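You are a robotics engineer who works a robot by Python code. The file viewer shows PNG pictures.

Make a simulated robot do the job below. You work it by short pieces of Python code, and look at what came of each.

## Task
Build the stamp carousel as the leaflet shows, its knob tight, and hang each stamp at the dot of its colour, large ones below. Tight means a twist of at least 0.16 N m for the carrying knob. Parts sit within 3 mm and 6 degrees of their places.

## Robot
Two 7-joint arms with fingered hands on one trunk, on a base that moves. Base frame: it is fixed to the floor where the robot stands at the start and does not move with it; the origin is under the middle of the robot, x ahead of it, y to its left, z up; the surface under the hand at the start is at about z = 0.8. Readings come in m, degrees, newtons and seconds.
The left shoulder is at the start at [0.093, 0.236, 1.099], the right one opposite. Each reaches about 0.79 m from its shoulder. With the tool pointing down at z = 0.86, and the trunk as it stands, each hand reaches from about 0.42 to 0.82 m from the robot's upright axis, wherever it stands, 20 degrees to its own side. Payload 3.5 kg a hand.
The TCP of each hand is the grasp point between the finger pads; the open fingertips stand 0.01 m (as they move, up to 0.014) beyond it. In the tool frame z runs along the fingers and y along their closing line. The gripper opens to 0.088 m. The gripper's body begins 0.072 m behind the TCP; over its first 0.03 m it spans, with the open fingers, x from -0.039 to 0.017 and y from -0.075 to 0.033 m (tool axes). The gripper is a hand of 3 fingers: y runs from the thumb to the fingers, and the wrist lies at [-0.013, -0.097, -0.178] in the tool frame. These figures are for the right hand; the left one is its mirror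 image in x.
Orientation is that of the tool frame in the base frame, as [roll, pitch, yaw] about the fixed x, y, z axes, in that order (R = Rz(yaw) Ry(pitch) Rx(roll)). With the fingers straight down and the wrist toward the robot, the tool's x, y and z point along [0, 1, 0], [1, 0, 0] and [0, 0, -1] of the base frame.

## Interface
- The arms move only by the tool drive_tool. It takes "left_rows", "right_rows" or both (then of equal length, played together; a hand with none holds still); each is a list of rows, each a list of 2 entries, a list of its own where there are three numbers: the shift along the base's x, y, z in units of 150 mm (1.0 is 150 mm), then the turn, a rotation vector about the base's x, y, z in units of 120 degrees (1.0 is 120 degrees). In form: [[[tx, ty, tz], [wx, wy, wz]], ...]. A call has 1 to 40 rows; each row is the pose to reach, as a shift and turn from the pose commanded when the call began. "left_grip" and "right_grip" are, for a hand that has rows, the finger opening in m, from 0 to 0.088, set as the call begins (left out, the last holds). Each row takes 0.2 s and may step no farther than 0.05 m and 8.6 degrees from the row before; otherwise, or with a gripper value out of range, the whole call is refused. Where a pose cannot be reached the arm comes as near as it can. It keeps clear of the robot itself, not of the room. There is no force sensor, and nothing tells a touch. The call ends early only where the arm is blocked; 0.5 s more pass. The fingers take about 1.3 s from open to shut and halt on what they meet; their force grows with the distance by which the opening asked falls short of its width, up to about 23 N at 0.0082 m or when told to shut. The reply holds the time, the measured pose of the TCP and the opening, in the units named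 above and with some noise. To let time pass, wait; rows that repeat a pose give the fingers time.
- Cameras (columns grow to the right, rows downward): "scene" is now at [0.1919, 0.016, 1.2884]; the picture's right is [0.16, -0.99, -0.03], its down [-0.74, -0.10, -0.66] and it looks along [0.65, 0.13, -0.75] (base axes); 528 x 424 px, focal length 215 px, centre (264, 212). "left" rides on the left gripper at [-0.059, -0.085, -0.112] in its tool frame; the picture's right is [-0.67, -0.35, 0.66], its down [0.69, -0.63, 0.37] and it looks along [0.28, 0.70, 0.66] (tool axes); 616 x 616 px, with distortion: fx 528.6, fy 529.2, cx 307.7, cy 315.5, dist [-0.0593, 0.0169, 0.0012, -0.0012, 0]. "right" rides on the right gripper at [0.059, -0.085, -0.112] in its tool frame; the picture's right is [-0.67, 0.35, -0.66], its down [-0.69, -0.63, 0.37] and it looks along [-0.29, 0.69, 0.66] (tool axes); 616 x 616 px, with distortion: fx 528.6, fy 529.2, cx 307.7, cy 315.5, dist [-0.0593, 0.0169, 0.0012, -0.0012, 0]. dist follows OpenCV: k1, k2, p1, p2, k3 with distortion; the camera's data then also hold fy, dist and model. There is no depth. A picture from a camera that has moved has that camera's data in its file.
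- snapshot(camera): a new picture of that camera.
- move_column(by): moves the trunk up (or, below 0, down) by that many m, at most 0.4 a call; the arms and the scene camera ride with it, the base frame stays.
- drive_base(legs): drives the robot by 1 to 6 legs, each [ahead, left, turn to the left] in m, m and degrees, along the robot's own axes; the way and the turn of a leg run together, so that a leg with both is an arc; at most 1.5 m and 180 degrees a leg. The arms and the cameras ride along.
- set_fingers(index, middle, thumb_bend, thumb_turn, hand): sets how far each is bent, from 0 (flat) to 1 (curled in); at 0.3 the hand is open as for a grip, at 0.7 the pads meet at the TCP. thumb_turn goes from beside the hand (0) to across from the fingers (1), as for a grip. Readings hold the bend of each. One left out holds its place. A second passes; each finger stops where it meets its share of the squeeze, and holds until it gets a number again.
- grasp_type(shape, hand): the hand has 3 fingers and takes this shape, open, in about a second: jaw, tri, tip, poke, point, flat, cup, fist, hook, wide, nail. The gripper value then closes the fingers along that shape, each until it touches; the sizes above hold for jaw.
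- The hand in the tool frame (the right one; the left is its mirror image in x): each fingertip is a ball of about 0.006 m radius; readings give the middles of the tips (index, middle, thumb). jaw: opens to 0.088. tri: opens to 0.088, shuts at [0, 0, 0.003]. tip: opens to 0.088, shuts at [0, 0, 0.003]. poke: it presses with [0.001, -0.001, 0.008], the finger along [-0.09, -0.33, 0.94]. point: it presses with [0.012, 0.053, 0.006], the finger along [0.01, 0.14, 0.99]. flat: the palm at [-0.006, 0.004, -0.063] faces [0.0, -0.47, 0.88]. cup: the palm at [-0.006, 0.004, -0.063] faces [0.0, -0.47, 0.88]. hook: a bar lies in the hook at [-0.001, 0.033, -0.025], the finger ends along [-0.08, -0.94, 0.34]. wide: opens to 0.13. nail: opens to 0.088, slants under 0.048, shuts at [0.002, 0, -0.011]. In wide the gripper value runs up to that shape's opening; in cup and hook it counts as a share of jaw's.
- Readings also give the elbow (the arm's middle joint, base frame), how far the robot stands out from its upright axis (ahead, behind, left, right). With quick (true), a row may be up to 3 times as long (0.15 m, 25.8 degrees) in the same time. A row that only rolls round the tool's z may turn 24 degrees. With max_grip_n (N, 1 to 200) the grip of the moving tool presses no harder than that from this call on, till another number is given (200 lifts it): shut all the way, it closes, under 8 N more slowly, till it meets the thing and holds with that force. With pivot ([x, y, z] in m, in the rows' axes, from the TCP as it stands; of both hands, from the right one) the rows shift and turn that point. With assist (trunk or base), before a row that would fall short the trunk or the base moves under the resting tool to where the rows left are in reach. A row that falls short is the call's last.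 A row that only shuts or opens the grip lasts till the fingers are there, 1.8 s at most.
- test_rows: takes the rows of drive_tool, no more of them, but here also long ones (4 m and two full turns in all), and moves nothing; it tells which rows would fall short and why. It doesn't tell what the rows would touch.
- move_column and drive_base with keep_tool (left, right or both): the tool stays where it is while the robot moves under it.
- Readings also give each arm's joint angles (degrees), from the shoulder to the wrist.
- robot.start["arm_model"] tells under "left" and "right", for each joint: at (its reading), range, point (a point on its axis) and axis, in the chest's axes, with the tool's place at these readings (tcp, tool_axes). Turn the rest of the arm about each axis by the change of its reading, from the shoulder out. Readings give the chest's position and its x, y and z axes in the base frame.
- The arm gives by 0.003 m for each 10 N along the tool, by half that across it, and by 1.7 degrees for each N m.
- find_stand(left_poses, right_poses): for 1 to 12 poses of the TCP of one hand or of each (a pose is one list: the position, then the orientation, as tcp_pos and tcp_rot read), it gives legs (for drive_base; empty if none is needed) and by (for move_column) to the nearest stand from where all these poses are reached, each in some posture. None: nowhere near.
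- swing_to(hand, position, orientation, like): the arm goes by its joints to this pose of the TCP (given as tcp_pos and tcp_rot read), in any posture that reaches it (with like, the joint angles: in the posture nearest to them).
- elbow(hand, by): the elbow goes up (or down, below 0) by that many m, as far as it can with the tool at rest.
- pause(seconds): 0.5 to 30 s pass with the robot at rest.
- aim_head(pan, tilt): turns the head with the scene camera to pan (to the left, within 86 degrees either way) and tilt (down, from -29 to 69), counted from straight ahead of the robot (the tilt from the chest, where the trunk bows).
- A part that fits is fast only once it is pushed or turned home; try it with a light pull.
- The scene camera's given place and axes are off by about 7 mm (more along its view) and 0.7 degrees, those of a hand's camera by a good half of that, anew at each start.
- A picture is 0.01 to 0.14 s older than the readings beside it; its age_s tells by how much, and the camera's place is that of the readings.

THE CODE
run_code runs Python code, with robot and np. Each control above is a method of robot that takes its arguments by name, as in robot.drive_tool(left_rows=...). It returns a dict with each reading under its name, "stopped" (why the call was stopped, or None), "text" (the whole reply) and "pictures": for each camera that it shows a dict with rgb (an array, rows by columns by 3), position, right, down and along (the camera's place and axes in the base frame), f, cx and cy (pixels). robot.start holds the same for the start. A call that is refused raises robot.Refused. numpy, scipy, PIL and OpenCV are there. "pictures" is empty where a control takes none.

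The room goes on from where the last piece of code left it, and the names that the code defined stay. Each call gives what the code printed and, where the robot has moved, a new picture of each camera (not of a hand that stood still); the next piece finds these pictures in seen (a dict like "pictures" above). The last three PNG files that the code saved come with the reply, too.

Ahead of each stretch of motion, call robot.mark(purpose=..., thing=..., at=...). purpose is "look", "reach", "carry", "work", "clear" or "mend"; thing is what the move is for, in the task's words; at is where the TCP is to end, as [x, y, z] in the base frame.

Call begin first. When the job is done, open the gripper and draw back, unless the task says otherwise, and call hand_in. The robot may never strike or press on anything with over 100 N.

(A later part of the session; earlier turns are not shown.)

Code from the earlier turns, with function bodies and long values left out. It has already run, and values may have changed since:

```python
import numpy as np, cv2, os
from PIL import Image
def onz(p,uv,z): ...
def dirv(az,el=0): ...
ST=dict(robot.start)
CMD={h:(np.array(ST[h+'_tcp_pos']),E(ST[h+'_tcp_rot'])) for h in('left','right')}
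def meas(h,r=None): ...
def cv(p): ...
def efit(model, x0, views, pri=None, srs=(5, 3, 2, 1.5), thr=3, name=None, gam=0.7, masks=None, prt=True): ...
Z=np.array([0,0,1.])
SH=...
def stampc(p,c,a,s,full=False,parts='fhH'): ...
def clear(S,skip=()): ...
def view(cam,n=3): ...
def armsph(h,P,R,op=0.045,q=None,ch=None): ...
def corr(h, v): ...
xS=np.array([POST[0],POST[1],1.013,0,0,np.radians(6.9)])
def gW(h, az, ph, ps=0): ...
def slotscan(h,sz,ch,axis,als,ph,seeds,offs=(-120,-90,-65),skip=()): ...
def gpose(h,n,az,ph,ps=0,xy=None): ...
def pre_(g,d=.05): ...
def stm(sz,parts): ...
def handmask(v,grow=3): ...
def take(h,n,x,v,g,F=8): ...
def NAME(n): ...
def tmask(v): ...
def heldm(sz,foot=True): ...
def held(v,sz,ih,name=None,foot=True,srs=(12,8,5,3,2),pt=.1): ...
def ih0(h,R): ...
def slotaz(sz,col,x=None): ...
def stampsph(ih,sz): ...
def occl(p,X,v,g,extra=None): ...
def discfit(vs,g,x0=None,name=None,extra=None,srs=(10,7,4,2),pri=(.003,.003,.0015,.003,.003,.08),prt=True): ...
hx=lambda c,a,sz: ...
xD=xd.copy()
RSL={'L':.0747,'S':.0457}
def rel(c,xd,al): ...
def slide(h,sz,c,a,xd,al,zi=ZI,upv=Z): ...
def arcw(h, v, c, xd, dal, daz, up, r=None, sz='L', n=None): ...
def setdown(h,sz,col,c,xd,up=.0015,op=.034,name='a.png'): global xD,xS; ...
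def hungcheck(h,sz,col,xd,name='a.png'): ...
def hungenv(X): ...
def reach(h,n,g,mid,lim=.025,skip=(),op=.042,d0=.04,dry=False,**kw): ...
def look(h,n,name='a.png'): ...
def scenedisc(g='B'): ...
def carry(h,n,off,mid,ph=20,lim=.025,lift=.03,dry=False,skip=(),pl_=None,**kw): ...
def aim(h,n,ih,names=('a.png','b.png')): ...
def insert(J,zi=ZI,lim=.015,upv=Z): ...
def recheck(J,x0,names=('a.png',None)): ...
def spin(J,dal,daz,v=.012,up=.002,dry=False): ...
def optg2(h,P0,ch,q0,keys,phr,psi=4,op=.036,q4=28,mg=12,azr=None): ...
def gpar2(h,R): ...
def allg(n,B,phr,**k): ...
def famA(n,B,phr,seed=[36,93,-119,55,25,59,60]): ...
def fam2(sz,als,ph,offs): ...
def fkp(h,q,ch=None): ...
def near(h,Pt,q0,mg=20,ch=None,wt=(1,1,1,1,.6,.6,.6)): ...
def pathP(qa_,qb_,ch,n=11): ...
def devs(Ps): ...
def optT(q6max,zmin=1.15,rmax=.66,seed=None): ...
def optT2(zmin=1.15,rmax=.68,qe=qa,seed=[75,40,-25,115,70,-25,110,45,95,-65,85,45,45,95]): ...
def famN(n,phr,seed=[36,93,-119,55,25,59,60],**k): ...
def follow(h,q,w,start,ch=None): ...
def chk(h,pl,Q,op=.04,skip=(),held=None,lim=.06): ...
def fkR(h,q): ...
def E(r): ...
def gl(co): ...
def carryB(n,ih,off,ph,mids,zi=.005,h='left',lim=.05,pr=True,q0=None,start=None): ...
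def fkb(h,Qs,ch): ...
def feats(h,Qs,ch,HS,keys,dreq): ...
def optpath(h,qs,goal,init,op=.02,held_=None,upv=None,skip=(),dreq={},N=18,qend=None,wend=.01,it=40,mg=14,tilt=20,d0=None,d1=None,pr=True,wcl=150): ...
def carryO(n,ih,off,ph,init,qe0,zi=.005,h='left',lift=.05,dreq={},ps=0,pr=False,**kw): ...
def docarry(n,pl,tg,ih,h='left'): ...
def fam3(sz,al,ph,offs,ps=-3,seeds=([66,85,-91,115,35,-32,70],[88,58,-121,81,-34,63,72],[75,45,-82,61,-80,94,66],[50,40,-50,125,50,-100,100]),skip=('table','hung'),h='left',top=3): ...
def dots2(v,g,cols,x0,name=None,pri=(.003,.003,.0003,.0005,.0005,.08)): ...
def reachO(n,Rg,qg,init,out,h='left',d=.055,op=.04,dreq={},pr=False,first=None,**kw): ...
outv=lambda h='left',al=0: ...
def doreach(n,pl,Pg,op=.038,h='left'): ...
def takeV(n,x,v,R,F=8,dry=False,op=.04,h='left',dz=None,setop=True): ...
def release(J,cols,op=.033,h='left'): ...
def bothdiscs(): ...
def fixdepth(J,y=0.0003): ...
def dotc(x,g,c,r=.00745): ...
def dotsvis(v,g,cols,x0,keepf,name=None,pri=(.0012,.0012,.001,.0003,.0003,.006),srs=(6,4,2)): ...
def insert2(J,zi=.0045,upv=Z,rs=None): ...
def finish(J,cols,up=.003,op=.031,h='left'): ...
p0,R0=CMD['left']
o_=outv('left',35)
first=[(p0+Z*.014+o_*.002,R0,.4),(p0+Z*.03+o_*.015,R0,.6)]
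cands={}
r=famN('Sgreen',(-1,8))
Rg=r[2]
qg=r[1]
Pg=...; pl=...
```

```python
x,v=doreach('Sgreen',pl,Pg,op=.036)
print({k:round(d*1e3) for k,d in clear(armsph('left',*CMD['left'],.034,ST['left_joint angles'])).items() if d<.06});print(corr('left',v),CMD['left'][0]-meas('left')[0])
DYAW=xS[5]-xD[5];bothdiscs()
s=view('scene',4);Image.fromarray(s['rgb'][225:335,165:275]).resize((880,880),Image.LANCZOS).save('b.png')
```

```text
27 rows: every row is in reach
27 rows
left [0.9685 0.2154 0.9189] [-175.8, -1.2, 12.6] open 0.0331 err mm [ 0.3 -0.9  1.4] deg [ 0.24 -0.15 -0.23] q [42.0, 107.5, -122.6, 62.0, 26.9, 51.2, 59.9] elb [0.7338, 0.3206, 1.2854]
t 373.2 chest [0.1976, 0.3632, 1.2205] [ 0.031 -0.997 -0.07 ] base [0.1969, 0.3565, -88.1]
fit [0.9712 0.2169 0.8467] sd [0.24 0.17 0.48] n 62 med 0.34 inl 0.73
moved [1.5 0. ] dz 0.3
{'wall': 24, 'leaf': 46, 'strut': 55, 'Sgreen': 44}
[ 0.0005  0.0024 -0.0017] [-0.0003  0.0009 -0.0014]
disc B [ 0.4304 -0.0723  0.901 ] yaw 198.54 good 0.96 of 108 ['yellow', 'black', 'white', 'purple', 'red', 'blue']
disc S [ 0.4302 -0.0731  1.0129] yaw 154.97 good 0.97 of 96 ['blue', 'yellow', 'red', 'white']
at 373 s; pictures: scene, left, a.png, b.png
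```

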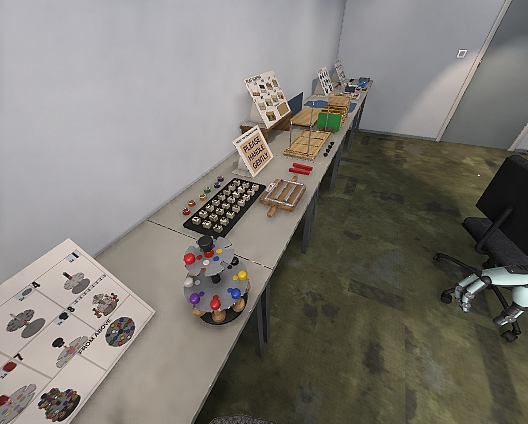

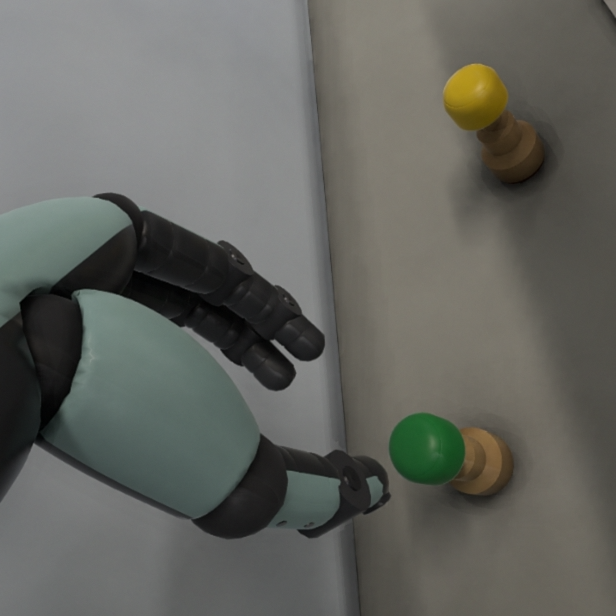

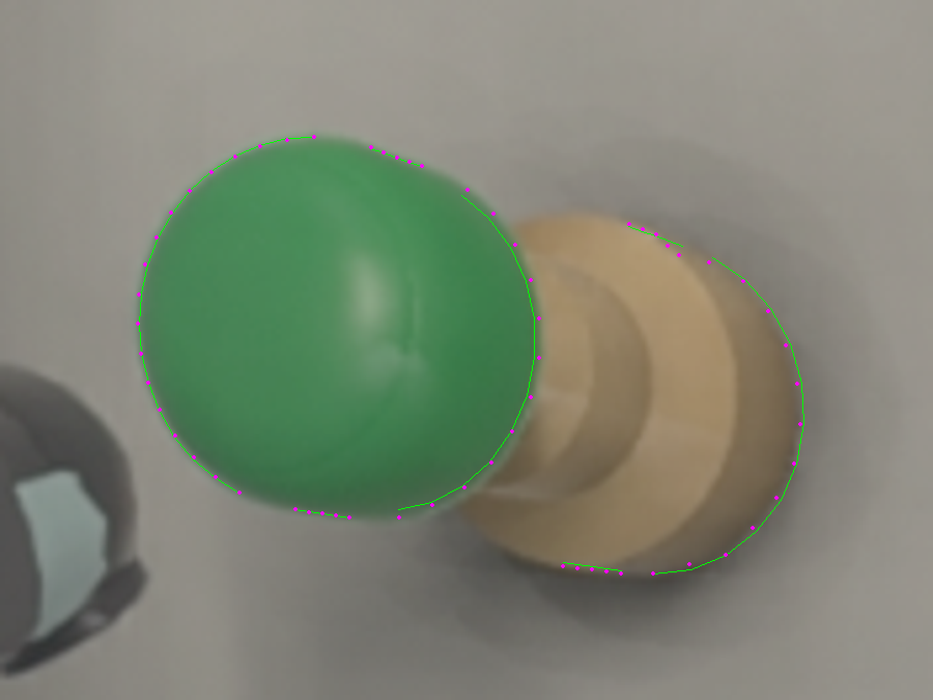

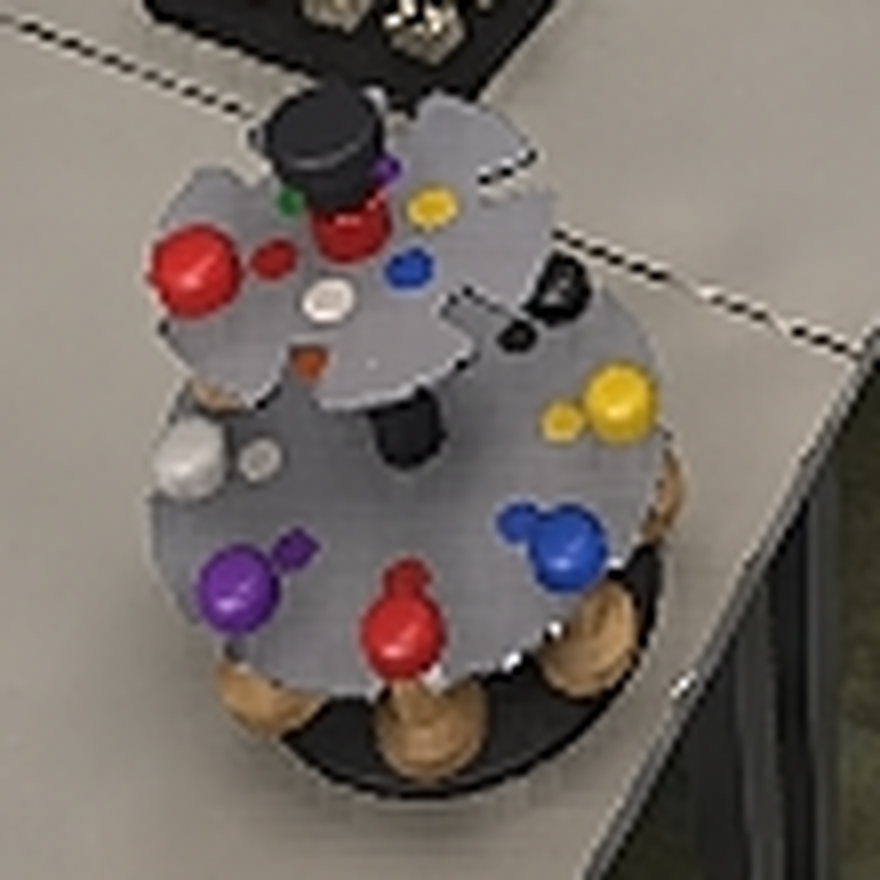

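```python
c,a,ih=takeV('Sgreen',x+[-.0004,0,0],v,Rg,dz=.0006,op=.036,setop=False)
cands={}
for k_,(off,init,qe0) in enumerate(((-92,[[50,108,-125,62,15,55,55],[75,105,-120,65,-10,58,65],[95,95,-118,85,10,25,75],[100,90,-115,105,60,-10,55]],[106,86,-114,118,98,-35,35]),
   (-85,[[50,108,-125,62,15,55,55],[75,105,-120,65,-10,55,85],[90,100,-112,85,10,20,95],[90,95,-100,108,50,-20,80]],[90,86,-95,120,90,-45,50]),
   (90,[[50,108,-125,62,15,55,50],[85,105,-120,62,-25,70,40],[105,85,-120,72,-60,95,10]],[107,53,-117,79,-91,119,-38]))):
    print('---',k_);cands[k_]=carryO('Sgreen',ih,off,0,init,qe0,zi=.005,dreq={'leaf':.06,'discS':.025,'knob':.035,'wall':.03,'Syellow':.05},pr=True,tilt=18)
```

```text
5 rows, margin [ 94.  42.  25.  50. 126. 110. 113.] end [  28.   95. -117.   52.   38.   54.   54.] {'wall': (23, 2), 'leaf': (32, 4), 'strut': (40, 4)}
5 rows: every row is in reach
5 rows
left [0.9697 0.2183 0.8571] [-175.8, -1.0, 12.6] open 0.0331 err mm [-0.2 -0.4  0.6] deg [ 0.19  0.04 -0.23] q [31.9, 96.0, -122.5, 53.3, 40.4, 54.8, 52.1] elb [0.7403, 0.2996, 1.2296]
t 374.6 chest [0.1979, 0.3629, 1.2205] [ 0.031 -0.997 -0.071] base [0.1969, 0.3565, -88.1]
t 375.7 opening 0.018 [[-0.005, 0.0169, 0.003], [0.0091, 0.0163, 0.0037], [0.0004, -0.0155, 0.0032]] None
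held: head bottom [0.9706 0.2171 0.8494] tilt [ 0.1 -2. ] in tool [0.2 0.3 8.8] axis [ 0.9 -2.2]
--- 0
cost 8.89 null 0.06 logman -9.6 len 0.74 t 2s
[  39.  104. -123.   59.   31.   53.   58.] [0.97  0.219 0.906] [-77.  -1.  -4.]
[  46.  104. -121.   56.   14.   55.   51.] [0.964 0.18  0.917] [-97.  -7.  -7.]
[  60.  106. -114.   60.   -6.   56.   55.] [0.932 0.083 0.966] [-110.   -9.   -1.]
[  72.  104. -107.   64.  -20.   58.   67.] [ 0.867 -0.025  1.027] [-118.   -9.    7.]
[  81.  101. -102.   73.  -23.   49.   80.] [ 0.772 -0.112  1.069] [-122.   -7.   15.]
[  81.   99. -100.   91.  -13.   26.   88.] [ 0.669 -0.149  1.055] [-121.   -6.   21.]
[ 76.  97. -99. 111.   0.  -8.  96.] [ 0.592 -0.136  1.009] [-112.   -6.   22.]
[  89.   96. -111.  122.   24.  -28.   88.] [ 0.554 -0.108  1.004] [-106.   -6.   16.]
[ 107.   93. -122.  122.   61.  -32.   61.] [ 0.532 -0.101  1.025] [-109.   -5.    6.]
[ 113.   87. -124.  113.  102.  -33.   24.] [ 0.513 -0.111  1.043] [-117.   -1.   -2.]
26 rows, margin [ 41.  41.   0.  23.  65. 107.  71.] end [ 127.   78. -146.  113.   98.  -18.   26.] {'wall': (23, 0), 'leaf': (40, 0), 'discS': (11, 25)}
err 0.0001 tilt 24.0
  with centring: 26 rows, margin [ 42.  41.   0.  23.  66. 107.  58.] end [ 122.   81. -138.  114.   96.  -23.   28.] {'wall': (23, 0), 'discS': (11, 25)}
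  slide: 6 rows, margin [ 41.  69.   0.  25.  67. 145. 124.] end [ 128.   76. -145.  119.   80.  -19.   48.] {'knob': (23, 5), 'collar': (27, 5), 'discS': (4, 2), 'hung': (9, 5)}
--- 1
cost 8.41 null 0.06 logman -9.6 len 0.74 t 2s
[  39.  104. -123.   59.   31.   53.   58.] [0.97  0.219 0.906] [-77.  -1.  -4.]
[  46.  103. -121.   56.   14.   55.   51.] [0.964 0.181 0.914] [-96.  -7.  -7.]
[  59.  105. -115.   60.   -4.   54.   56.] [0.937 0.087 0.959] [-108.  -10.   -2.]
[  72.  104. -108.   62.  -18.   56.   67.] [ 0.88  -0.018  1.021] [-116.   -9.    6.]
[  81.  102. -104.   72.  -22.   49.   80.] [ 0.791 -0.104  1.067] [-120.   -7.   15.]
[  82.  100. -102.   90.  -13.   26.   90.] [ 0.684 -0.147  1.059] [-119.   -5.   21.]
[  79.   97. -101.  109.   -1.   -7.   99.] [ 0.598 -0.143  1.014] [-110.   -4.   22.]
[  90.   95. -113.  120.   21.  -28.   94.] [ 0.555 -0.118  1.003] [-104.   -5.   17.]
[ 108.   91. -123.  121.   54.  -33.   73.] [ 0.531 -0.108  1.022] [-104.   -4.    7.]
[ 118.   85. -129.  115.   92.  -33.   41.] [ 0.513 -0.111  1.043] [-110.   -1.   -2.]
25 rows, margin [ 41.  41.   0.  24.  81. 108.  68.] end [ 128.   77. -147.  115.   82.  -20.   51.] {'wall': (23, 0), 'leaf': (40, 0), 'discS': (11, 24)}
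err 0.0002 tilt 25.0
  with centring: 25 rows, margin [ 43.  41.   2.  24.  80. 108.  56.] end [ 123.   81. -139.  116.   83.  -26.   49.] {'wall': (23, 0), 'discS': (11, 24)}
  slide: 6 rows, margin [ 42.  70.   1.  23.  83. 138. 106.] end [ 126.   77. -142.  121.   71.  -26.   66.] {'knob': (22, 5), 'discS': (4, 3), 'hung': (7, 5)}
--- 2
cost 6.97 null 0.01 logman -9.1 len 0.71 t 2s
[  39.  104. -123.   59.   31.   53.   58.] [0.97  0.219 0.906] [-77.  -1.  -4.]
[  46.  104. -121.   56.    9.   58.   48.] [0.961 0.194 0.915] [-102.   -7.  -10.]
[  58.  107. -115.   60.  -16.   62.   45.] [0.932 0.133 0.95 ] [-124.  -10.  -11.]
[  70.  106. -107.   61.  -41.   73.   41.] [0.9   0.06  1.005] [-144.  -13.  -11.]
[  81.  100. -102.   54.  -61.   92.   31.] [ 0.868 -0.01   1.067] [-164.  -15.  -13.]
[  92.   90. -102.   48.  -76.  108.   15.] [ 0.819 -0.065  1.111] [175. -14. -16.]
[  98.   82. -105.   51.  -85.  118.   -2.] [ 0.749 -0.096  1.114] [150. -10. -17.]
[ 101.   75. -109.   59.  -91.  124.  -16.] [ 0.672 -0.11   1.096] [122.  -4. -14.]
[ 104.   65. -113.   67.  -97.  126.  -29.] [ 0.593 -0.114  1.07 ] [94. -1. -9.]
[ 106.   53. -115.   74. -102.  126.  -42.] [ 0.513 -0.111  1.043] [65. -1. -2.]
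33 rows, margin [ 65.  40.  24.  46.  62.  37. 116.] end [ 103.   53. -113.   76. -102.  125.  -38.] {'wall': (23, 0), 'leaf': (40, 0), 'discS': (9, 32), 'hung': (33, 32)}
err 0.0001 tilt 19.0
  with centring: 33 rows, margin [ 68.  39.  26.  46.  56.  32. 115.] end [ 100.   54. -108.   76. -108.  128.  -39.] {'wall': (23, 0), 'discS': (9, 32)}
  slide: 6 rows, margin [ 67.  75.  35.  63.  62.  40. 134.] end [ 103.   52. -110.   81. -101.  124.  -31.] {'knob': (21, 5), 'collar': (25, 5), 'discS': (4, 4), 'hung': (1, 5)}
at 376 s; pictures: scene, left, a.png
```

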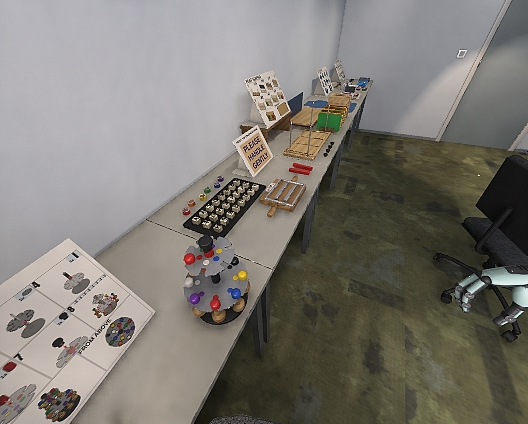

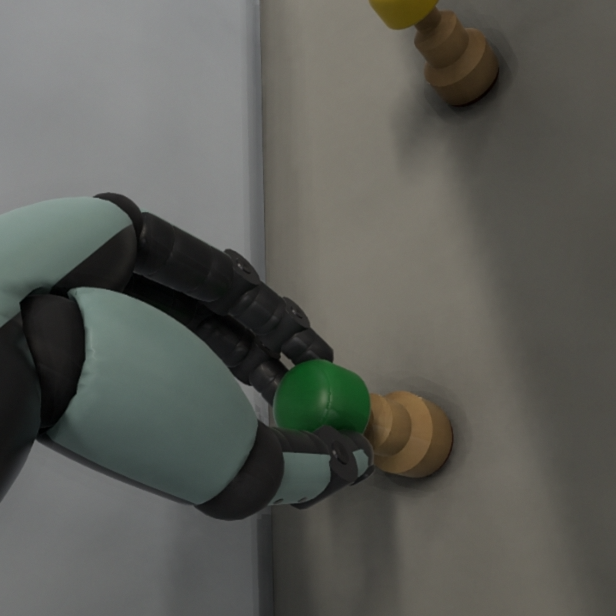

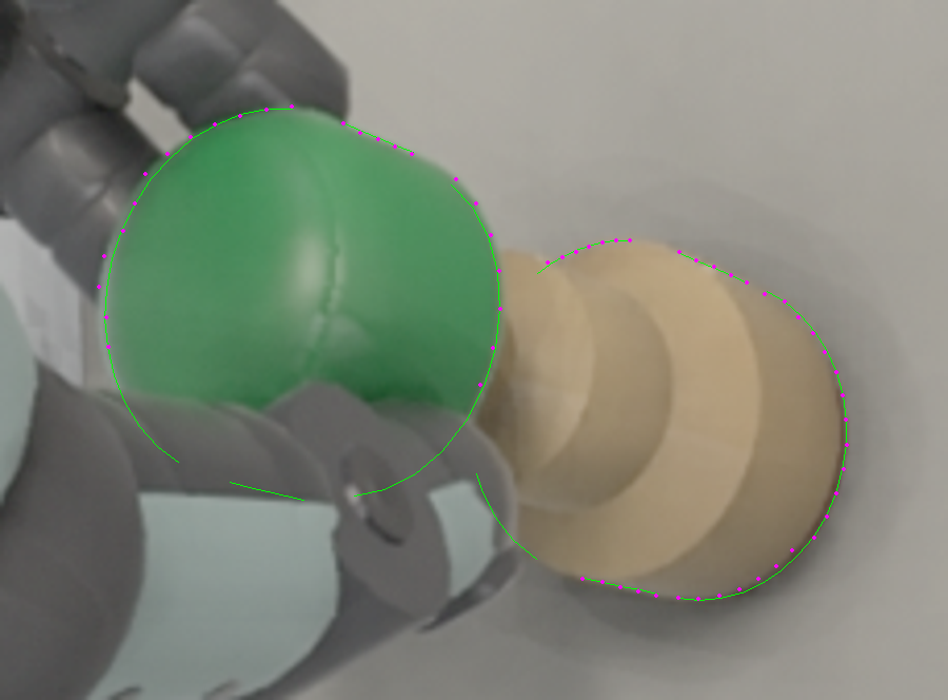

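```python
for k_,(off,init,qe0) in enumerate(((-90,[[45,118,-115,70,22,50,70],[45,130,-95,92,25,20,95],[42,125,-70,108,45,-18,100],[50,105,-55,115,75,-45,70]],[63,86,-61,117,98,-57,39]),
   (-90,[[50,108,-125,62,15,55,55],[65,105,-100,65,-10,55,70],[70,100,-85,85,20,20,70],[68,92,-70,105,70,-25,50]],[63,86,-61,117,98,-57,39]),
   (-90,[[50,108,-125,62,15,55,55],[65,110,-105,70,20,45,60],[75,105,-90,85,65,15,40],[72,95,-75,105,90,-25,35]],[70,86,-70,117,98,-53,39])),3):
    print('---',k_);cands[k_]=carryO('Sgreen',ih,off,0,init,qe0,zi=.005,dreq={'leaf':.06,'discS':.025,'knob':.035,'wall':.03,'Syellow':.05},pr=True,tilt=18,wend=.03,mg=25)
```

```text
--- 3
cost 7.61 null 0.03 logman -9.7 len 0.78 t 1s
[  39.  104. -123.   59.   31.   53.   58.] [0.97  0.219 0.906] [-77.  -1.  -4.]
[  45.  118. -116.   62.   13.   66.   58.] [0.962 0.205 1.016] [-85.   1.   4.]
[  48.  122. -109.   69.   14.   57.   64.] [0.952 0.152 1.046] [-83.   1.  11.]
[  51.  122. -101.   79.   21.   36.   74.] [0.934 0.081 1.052] [-76.   2.  17.]
[ 54. 124. -90.  95.  29.   5.  85.] [0.892 0.011 1.07 ] [-67.   1.  20.]
[ 52. 119. -73. 106.  48. -29.  87.] [ 0.829 -0.058  1.097] [-62.  -3.  21.]
[ 57. 111. -64. 107.  67. -45.  73.] [ 0.761 -0.105  1.109] [-68.  -5.  17.]
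[ 61. 104. -62. 110.  80. -51.  59.] [ 0.681 -0.121  1.096] [-81.  -5.  10.]
[ 63.  97. -62. 112.  89. -54.  46.] [ 0.598 -0.121  1.071] [-97.  -4.   3.]
[ 65.  88. -63. 113.  98. -57.  34.] [ 0.513 -0.111  1.043] [-115.   -1.   -2.]
24 rows, margin [ 99.  23.  24.  29.  68. 100.  79.] end [ 53.  84. -50. 115.  94. -62.  37.] {'wall': (23, 0), 'leaf': (40, 0), 'discS': (11, 23)}
err 0.0002 tilt 23.0
  with centring: 24 rows, margin [98. 23. 26. 29. 68. 99. 87.] end [ 63.  87. -63. 115.  94. -56.  37.] {'wall': (23, 0), 'discS': (11, 23)}
  slide: 6 rows, margin [116.  63.  96.  24.  71.  99. 126.] end [ 54.  82. -51. 120.  90. -65.  46.] {'knob': (24, 5), 'collar': (28, 5), 'discS': (4, 2), 'hung': (9, 5)}
--- 4
cost 11.34 null 0.06 logman -9.6 len 0.74 t 3s
[  39.  104. -123.   59.   31.   53.   58.] [0.97  0.219 0.906] [-77.  -1.  -4.]
[  46.  105. -120.   56.   13.   57.   51.] [0.966 0.178 0.931] [-96.  -6.  -5.]
[  60.  109. -111.   62.   -6.   56.   60.] [0.929 0.077 0.99 ] [-106.   -8.    3.]
[  70.  108. -101.   70.  -16.   51.   75.] [ 0.856 -0.037  1.049] [-111.   -6.   12.]
[ 76. 104. -96.  81. -12.  37.  84.] [ 0.753 -0.125  1.08 ] [-115.   -5.   22.]
[ 69. 100. -87.  99.  12.  10.  77.] [ 0.65  -0.159  1.059] [-112.   -4.   28.]
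[ 63.  96. -82. 114.  24. -22.  85.] [ 0.589 -0.145  1.015] [-102.   -4.   22.]
[ 74.  94. -88. 119.  48. -39.  75.] [ 0.559 -0.127  1.013] [-99.  -5.  12.]
[ 83.  92. -91. 118.  74. -44.  55.] [ 0.536 -0.117  1.028] [-104.   -4.    3.]
[ 87.  90. -90. 114.  98. -46.  32.] [ 0.513 -0.111  1.043] [-115.   -1.   -2.]
26 rows, margin [ 68.  38.  24.  26.  71. 107.  86.] end [ 101.   88. -110.  115.   92.  -38.   36.] {'wall': (23, 0), 'leaf': (40, 0), 'discS': (11, 25)}
err 0.0002 tilt 29.0
  with centring: 26 rows, margin [ 56.  38.  22.  26.  71. 108.  76.] end [ 110.   86. -122.  115.   92.  -32.   35.] {'wall': (23, 0), 'discS': (11, 25)}
  slide: 6 rows, margin [ 68.  59.  37.  23.  72. 124. 124.] end [ 102.   86. -110.  121.   84.  -40.   48.] {'knob': (24, 5), 'collar': (28, 5), 'discS': (4, 2), 'hung': (9, 5)}
--- 5
cost 11.34 null 0.06 logman -9.7 len 0.75 t 2s
[  39.  104. -123.   59.   31.   53.   58.] [0.97  0.219 0.906] [-77.  -1.  -4.]
[  42.  104. -121.   55.   19.   60.   47.] [0.969 0.194 0.924] [-94.  -6.  -4.]
[  52.  110. -115.   60.    6.   59.   53.] [0.951 0.133 0.975] [-100.   -7.    2.]
[  60.  114. -104.   69.   -3.   52.   67.] [0.908 0.052 1.028] [-102.   -5.   10.]
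[ 66. 113. -96.  79.  -5.  39.  80.] [ 0.846 -0.039  1.069] [-101.   -3.   19.]
[ 70. 107. -92.  87.   9.  21.  82.] [ 0.771 -0.13   1.089] [-99.  -1.  28.]
[ 66.  99. -83.  98.  24. -10.  84.] [ 0.696 -0.177  1.061] [-92.  -2.  27.]
[ 77.  96. -90. 111.  47. -34.  78.] [ 0.624 -0.159  1.04 ] [-91.  -4.  17.]
[ 86.  93. -94. 114.  73. -42.  57.] [ 0.565 -0.135  1.04 ] [-100.   -4.    6.]
[ 90.  90. -94. 114.  98. -45.  32.] [ 0.513 -0.111  1.043] [-115.   -1.   -2.]
25 rows, margin [ 67.  32.  24.  29.  70. 105.  86.] end [ 102.   88. -112.  115.   92.  -37.   35.] {'wall': (23, 0), 'leaf': (40, 0), 'discS': (11, 24)}
err 0.0001 tilt 31.0
  with centring: 25 rows, margin [ 59.  33.  25.  29.  70. 105.  78.] end [ 107.   87. -118.  115.   92.  -34.   35.] {'wall': (23, 0), 'discS': (11, 24)}
  slide: 6 rows, margin [ 67.  60.  35.  23.  73. 125. 124.] end [ 103.   86. -111.  121.   84.  -39.   48.] {'knob': (24, 5), 'collar': (28, 5), 'discS': (4, 2), 'hung': (9, 5)}
at 376 s; pictures: none, as the robot has not moved
```

```python
pl,tg=cands[3];J=docarry('Sgreen',pl,tg,ih);print(ST['left_fingertips'])
```

```text
24 rows: every row is in reach
24 rows
left [ 0.5047 -0.1068  1.0271] [-177.9, -0.9, -25.0] open 0.0175 err mm [1.  0.  0.3] deg [-0.11  0.09  0.05] q [57.3, 86.4, -55.7, 116.1, 93.4, -58.7, 37.8] elb [0.7188, 0.2033, 1.244]
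t 381.5 chest [0.1985, 0.3611, 1.2187] [ 0.031 -0.997 -0.072] base [0.1969, 0.3565, -88.1]
held: head bottom [ 0.502  -0.108   1.0188] tilt [-1.8  0.5] in tool [-0.1 -1.1  6.7] axis [-1.  -1.9]
disc S [ 0.4304 -0.0745  1.0124] yaw 155.00 good 0.94 of 34 ['green', 'red']
al 335.0 radial 79.1 tang -0.2 up 6.5
[[-0.0056, 0.0157, 0.0034], [0.0089, 0.0153, 0.0024], [-0.0006, -0.0149, 0.0031]]
at 381 s; pictures: scene, left, a.png, b.png
```

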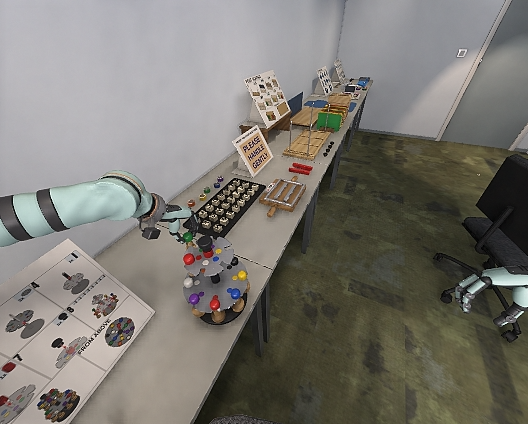

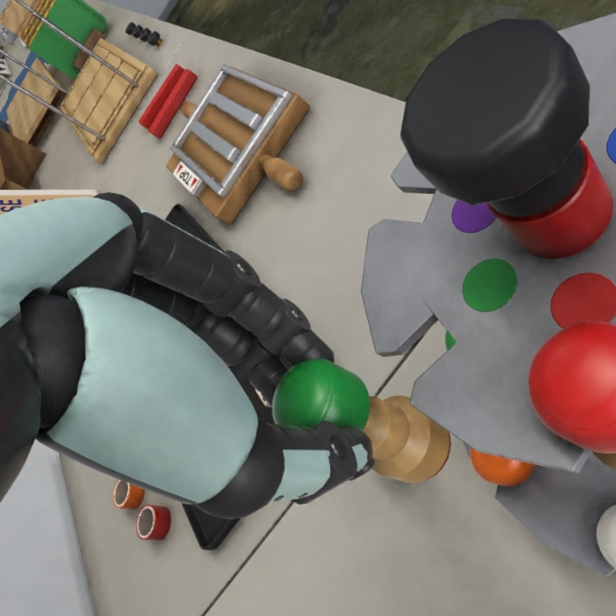

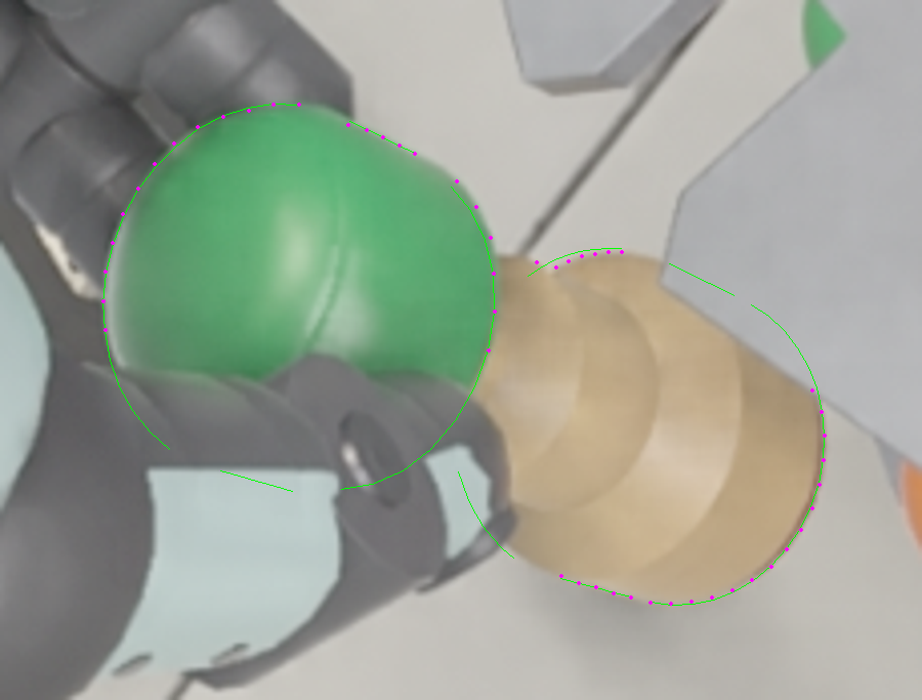

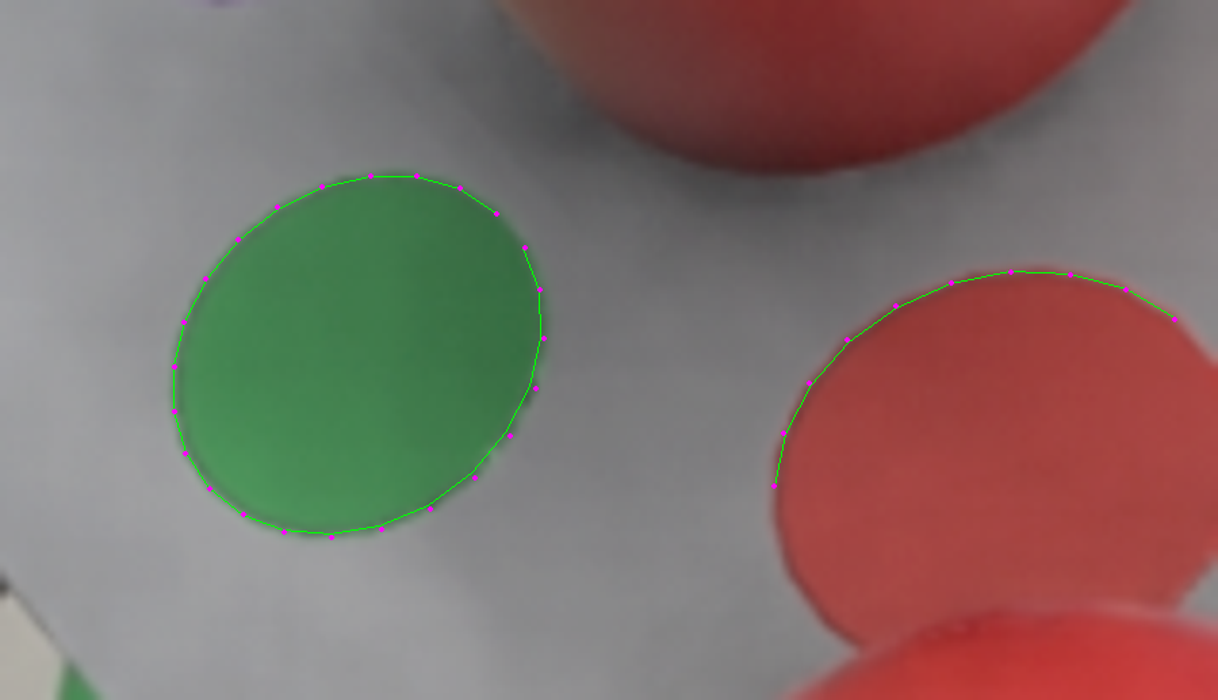

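```python
fixdepth(J,0.0)
J=insert2(J,zi=.0045,upv=(J['a']+Z)/np.linalg.norm(J['a']+Z),rs=.0458)
```

```text
al 335.0 radial 79.9 tang -1.2 up 4.9
left 6 rows ikerr 0.0000 margin [113.  61.  91.  23.  70. 103. 126.] end [ 57.  84. -55. 121.  90. -61.  46.] {'knob': (20, 5), 'discS': (4, 4), 'hung': (13, 5)}
6 rows: every row is in reach
6 rows
left [ 0.4738 -0.0917  1.0258] [-178.0, 0.1, -25.0] open 0.0175 err mm [ 0.3 -0.3 -0.5] deg [-0.04  0.12  0.05] q [57.9, 85.3, -55.9, 121.2, 90.1, -60.6, 45.9] elb [0.7164, 0.1989, 1.2412]
t 383.1 chest [0.1984, 0.3611, 1.2187] [ 0.031 -0.997 -0.072] base [0.1969, 0.3565, -88.1]
  (moving: left 3 of 4 alike)
by the earlier in-hand pose: al 335.0 radial 45.6 tang 1.7 up 6.1
held: head bottom [ 0.4724 -0.0903  1.0208] tilt [-0.9  0.3] in tool [-0.3 -1.8  5.9] axis [-1.1 -2. ]
at 383 s; pictures: scene, left, a.png
```

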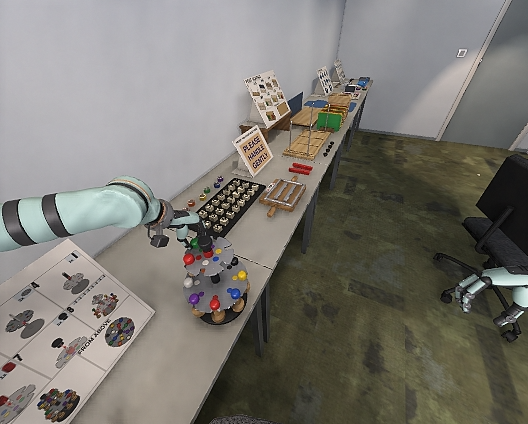

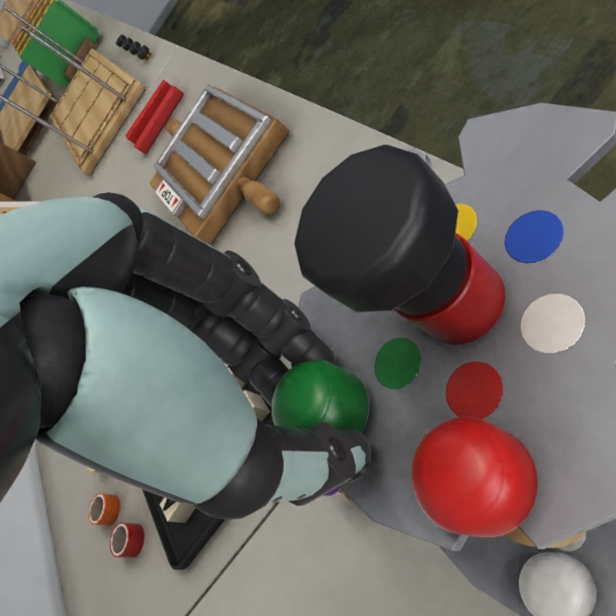

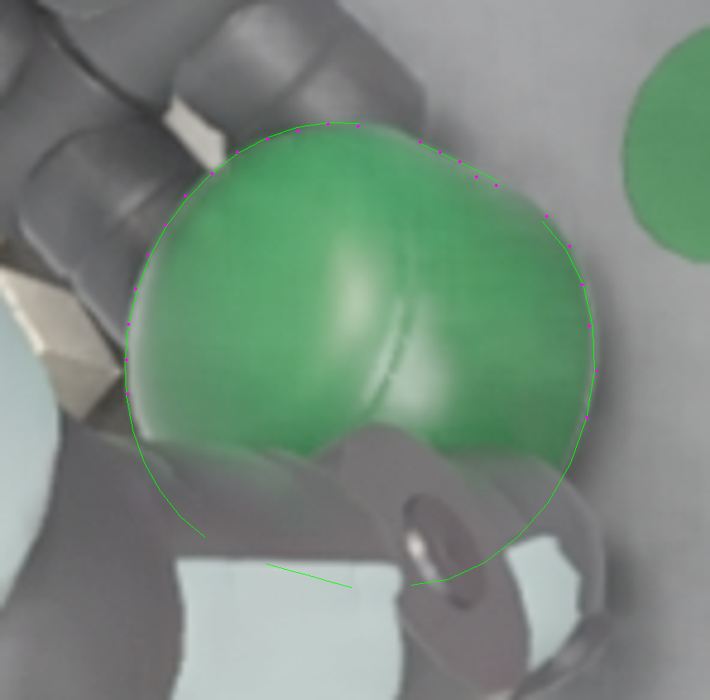

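```python
v=finish(J,['green','white','blue'],up=.0038,op=.032)
def headfit(v,sz,col,xd,name=None,parts='H'):
    al=slotaz(sz,col,xd);x=efit(lambda x,k,p:stampc(p,np.array([x[0],x[1],xd[2]])-Z*SH[sz][6],Z,SH[sz],False,parts),(xd[:3]+dirv(al)*RSL[sz])[:2],[cv(v)],pri=[.003,.003],srs=(10,7,4,2),name=name,gam=.5,masks=[tmask(v)] if v['cam']!='scene' else None,prt=False);print(sz,col,end=' ');rel(np.r_[x,xd[2]],xd,al)
xd=dots2(v,'S',['green','white','blue'],xS);headfit(v,'S','red',xd,'b.png')
for phr in((-4,4),(2,8)):
    r=famN('Syellow',phr);print(round(r[0]*1e3),r[1].round(0),gpar2('left',r[2]).round(0),r[3])
```

```text
fit [ 0.4295 -0.073   1.0141 -0.      0.      2.7021] sd [0.05 0.08 0.16 0.31 0.3  1.6 ] n 72 med 0.25 inl 1.00
al 334.8 radial 47.1 tang 0.9 up 4.4
t 385.2 opening 0.0292 [[-0.0053, 0.0221, 0.0031], [0.0094, 0.0222, 0.003], [-0.0001, -0.0224, 0.0029]] None
  (moving: left 2 of 3 alike)
fit [ 0.4304 -0.073   1.0138 -0.0001 -0.0001  2.7009] sd [0.05 0.08 0.16 0.54 0.5  1.59] n 72 med 0.24 inl 0.96
al 334.8 radial 45.1 tang 2.3 up 3.3
fit [ 0.4304 -0.073   1.0137 -0.0001 -0.0001  2.701 ] sd [0.05 0.09 0.17 0.55 0.5  1.58] n 72 med 0.25 inl 0.96
S red al 394.8 radial 46.6 tang 0.3 up 0.0
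34 [  58.   89. -135.   53.   13.   67.   30.] [-125.   -4.   -4.] leaf
34 [  58.   89. -135.   53.   16.   64.   44.] [-112.    2.   -4.] leaf
at 385 s; pictures: scene, left, a.png, b.png
```

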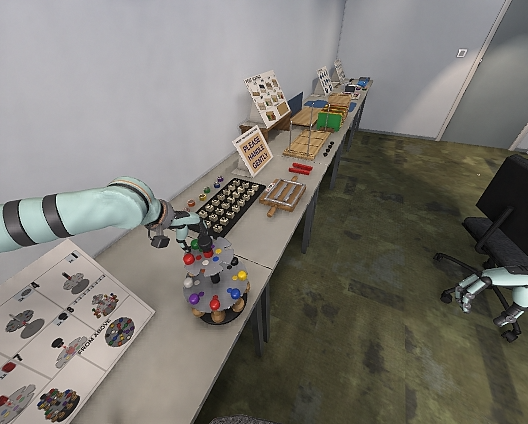

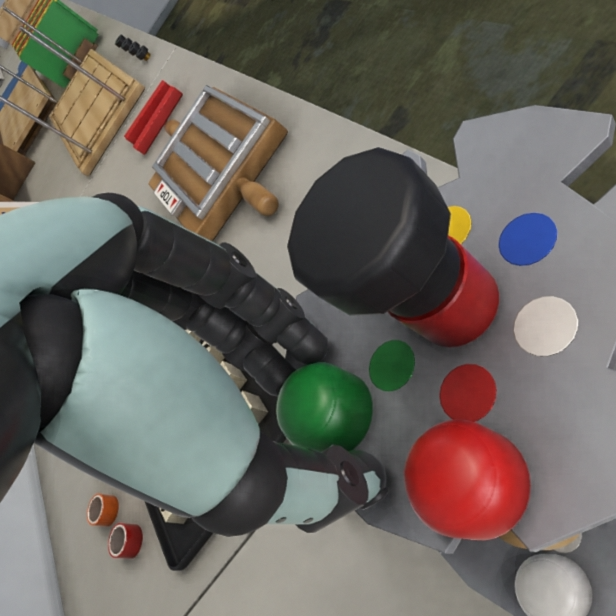

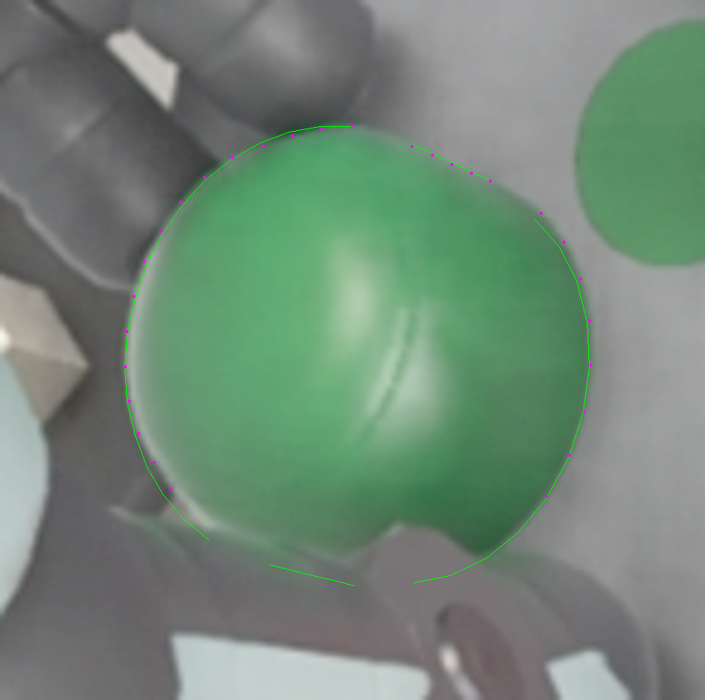

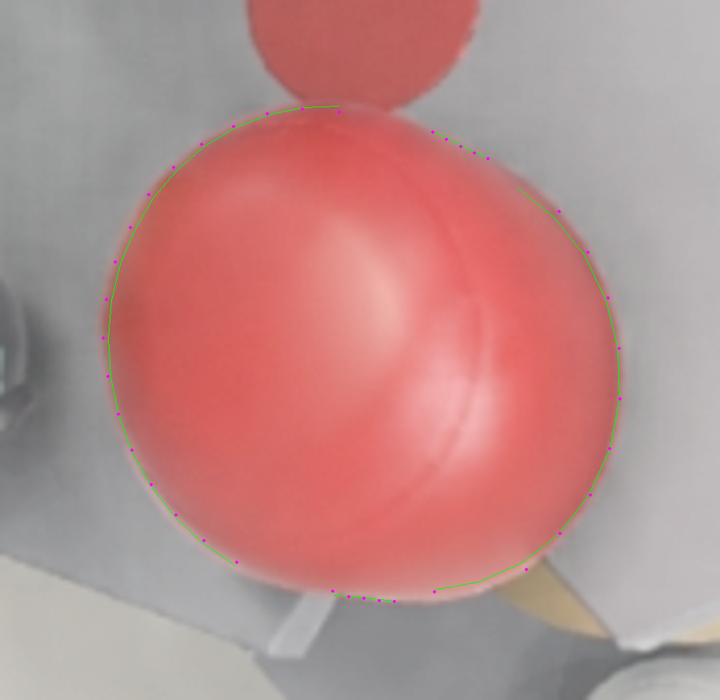

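```python
headfit(v,'S','green',xd)
for uv in((563,182),(600,205)): 
    X=onz(cv(v),uv,xd[2])-xd[:3];al=slotaz('S','blue',xd);print('slot end',round(X@dirv(al)*1e3,1),round(X@dirv(al+90)*1e3,1))
Rg=r[2];qg=r[1]
p0,R0=CMD['left'];o_=outv('left',335);first=[(p0+Z*.014+o_*.001,R0,.4),(p0+Z*.03+o_*.015,R0,.6)]
cands={}
for k_,init in enumerate(([[62,100,-62,112,85,-52,52],[55,118,-70,106,52,-30,82],[58,122,-100,85,25,25,72],[62,112,-120,66,10,58,52]],[[75,95,-80,115,75,-45,55],[80,100,-95,105,35,-15,80],[82,102,-108,78,-10,38,75],[72,105,-122,62,-5,60,52]])):
    print('---',k_);cands[k_]=reachO('Syellow',Rg,qg,init,o_,first=first,pr=True,op=.036,d=.06,mg=20)
```

```text
S green al 334.8 radial 46.9 tang -0.8 up 0.0
slot end 41.1 4.9
slot end 41.6 -7.5
--- 0
cost 10.64 null 0.03 logman -9.5 len 0.68 t 1s
[ 61.  87. -55. 119.  97. -63.  42.] [ 0.486 -0.097  1.056] [-115.    0.   -2.]
[ 57.  98. -51. 123.  84. -53.  50.] [ 0.531 -0.107  1.099] [-106.   -5.   10.]
[ 51. 110. -51. 124.  65. -39.  60.] [ 0.606 -0.106  1.124] [-99. -10.  19.]
[ 50. 121. -60. 123.  40. -25.  76.] [ 0.682 -0.089  1.14 ] [-95. -15.  26.]
[ 62. 126. -78. 117.  16. -14.  88.] [ 0.753 -0.067  1.145] [-95. -18.  29.]
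[ 78. 127. -97. 105.   3.   4.  85.] [ 0.815 -0.044  1.139] [-97. -18.  29.]
[  83.  127. -107.   91.   -1.   29.   72.] [ 0.86  -0.007  1.123] [-102.  -15.   27.]
[  81.  124. -112.   78.   -7.   53.   64.] [0.885 0.041 1.097] [-107.  -10.   22.]
[  76.  117. -118.   67.  -13.   68.   59.] [0.894 0.08  1.044] [-111.   -3.   11.]
[  65.  101. -127.   61.   -3.   62.   56.] [0.885 0.094 0.918] [-112.    2.   -4.]
21 rows, margin [82. 19. 12. 20. 70. 97. 81.] end [  71.  100. -135.   61.   -0.   62.   54.] {'wall': (35, 17), 'leaf': (37, 19), 'knob': (24, 0), 'collar': (28, 0), 'discS': (8, 0), 'hung': (4, 0)}
err 0.0002 want [  74.   99. -139.   61.    2.   62.   53.]
  with centring: 21 rows, margin [83. 19. 21. 20. 70. 97. 81.] end [  63.  101. -124.   61.   -5.   61.   56.] {'knob': (24, 0), 'discS': (8, 0), 'hung': (4, 0)}
  down: 4 rows, margin [101.  49.  12.  51. 150. 100. 120.] end [  57.   90. -132.   53.   14.   64.   45.] {'wall': (39, 0), 'leaf': (33, 3)}
--- 1
cost 11.77 null 0.05 logman -9.6 len 0.73 t 2s
[ 61.  87. -55. 119.  97. -63.  42.] [ 0.486 -0.097  1.056] [-115.    0.   -2.]
[ 53.  93. -50. 123.  75. -46.  49.] [ 0.51  -0.119  1.075] [-111.   -4.   13.]
[ 43.  93. -47. 116.  54. -26.  49.] [ 0.545 -0.16   1.074] [-112.   -7.   26.]
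[ 43.  89. -50. 102.  48.  -7.  39.] [ 0.586 -0.2    1.07 ] [-116.   -9.   34.]
[ 59.  91. -72.  93.  44.   7.  38.] [ 0.632 -0.219  1.075] [-117.  -12.   36.]
[ 78.  96. -96.  87.  25.  18.  55.] [ 0.688 -0.201  1.088] [-117.  -12.   33.]
[  86.  104. -108.   81.    1.   36.   71.] [ 0.757 -0.141  1.097] [-117.   -9.   27.]
[  85.  112. -111.   74.  -16.   56.   72.] [ 0.826 -0.043  1.087] [-116.   -5.   19.]
[  79.  114. -117.   66.  -20.   69.   64.] [0.876 0.056 1.041] [-114.   -1.    8.]
[  65.  101. -127.   61.   -3.   62.   56.] [0.885 0.094 0.918] [-112.    2.   -4.]
23 rows, margin [73. 32.  7. 22. 70. 96. 99.] end [  74.   99. -140.   61.    2.   62.   52.] {'wall': (35, 19), 'leaf': (36, 21), 'knob': (24, 0), 'collar': (28, 0), 'discS': (8, 0), 'hung': (4, 0)}
err 0.0001 want [  74.   99. -139.   61.    2.   62.   53.]
  with centring: 23 rows, margin [77. 33. 22. 22. 70. 96. 99.] end [  63.  101. -124.   61.   -5.   61.   56.] {'knob': (24, 0), 'discS': (8, 0), 'hung': (4, 0)}
  down: 4 rows, margin [ 98.  50.   7.  51. 147. 100. 121.] end [  59.   89. -136.   53.   17.   64.   43.] {'wall': (39, 0), 'leaf': (33, 3)}
at 385 s; pictures: none, as the robot has not moved
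```

```python
RSL['S']=.0467
pl,Pg=cands[0];x,v=doreach('Syellow',pl,Pg,op=None)
print({k:round(d*1e3) for k,d in clear(armsph('left',*CMD['left'],.034,ST['left_joint angles'])).items() if d<.06});print(corr('left',v))
DYAW=xS[5]-xD[5];bothdiscs()
s=view('scene',4);Image.fromarray(s['rgb'][225:335,165:275]).resize((880,880),Image.LANCZOS).save('b.png')
```

```text
21 rows: every row is in reach
21 rows
left [0.885  0.0962 0.9162] [-176.0, 2.0, -22.2] open 0.0292 err mm [-0.2  1.8 -1.4] deg [-0.    0.   -0.01] q [61.6, 101.9, -122.0, 62.2, -5.3, 60.8, 56.5] elb [0.7348, 0.2799, 1.276]
t 390.5 chest [0.1989, 0.3615, 1.2191] [ 0.031 -0.997 -0.071] base [0.1969, 0.3565, -88.1]
  (moving: left 3 of 4 alike)
fit [0.8868 0.0943 0.8509] sd [0.1  0.3  0.57] n 55 med 0.37 inl 0.65
moved [0.3 0.2] dz 4.5
{'wall': 39, 'leaf': 38, 'strut': 56, 'Syellow': 44}
[ 0.001   0.0003 -0.0004]
disc B [ 0.4304 -0.0723  0.901 ] yaw 198.58 good 0.96 of 108 ['yellow', 'black', 'white', 'purple', 'red', 'blue']
disc S [ 0.4302 -0.0732  1.0129] yaw 154.67 good 0.98 of 96 ['blue', 'yellow', 'red', 'white']
at 391 s; pictures: scene, left, a.png, b.png
```

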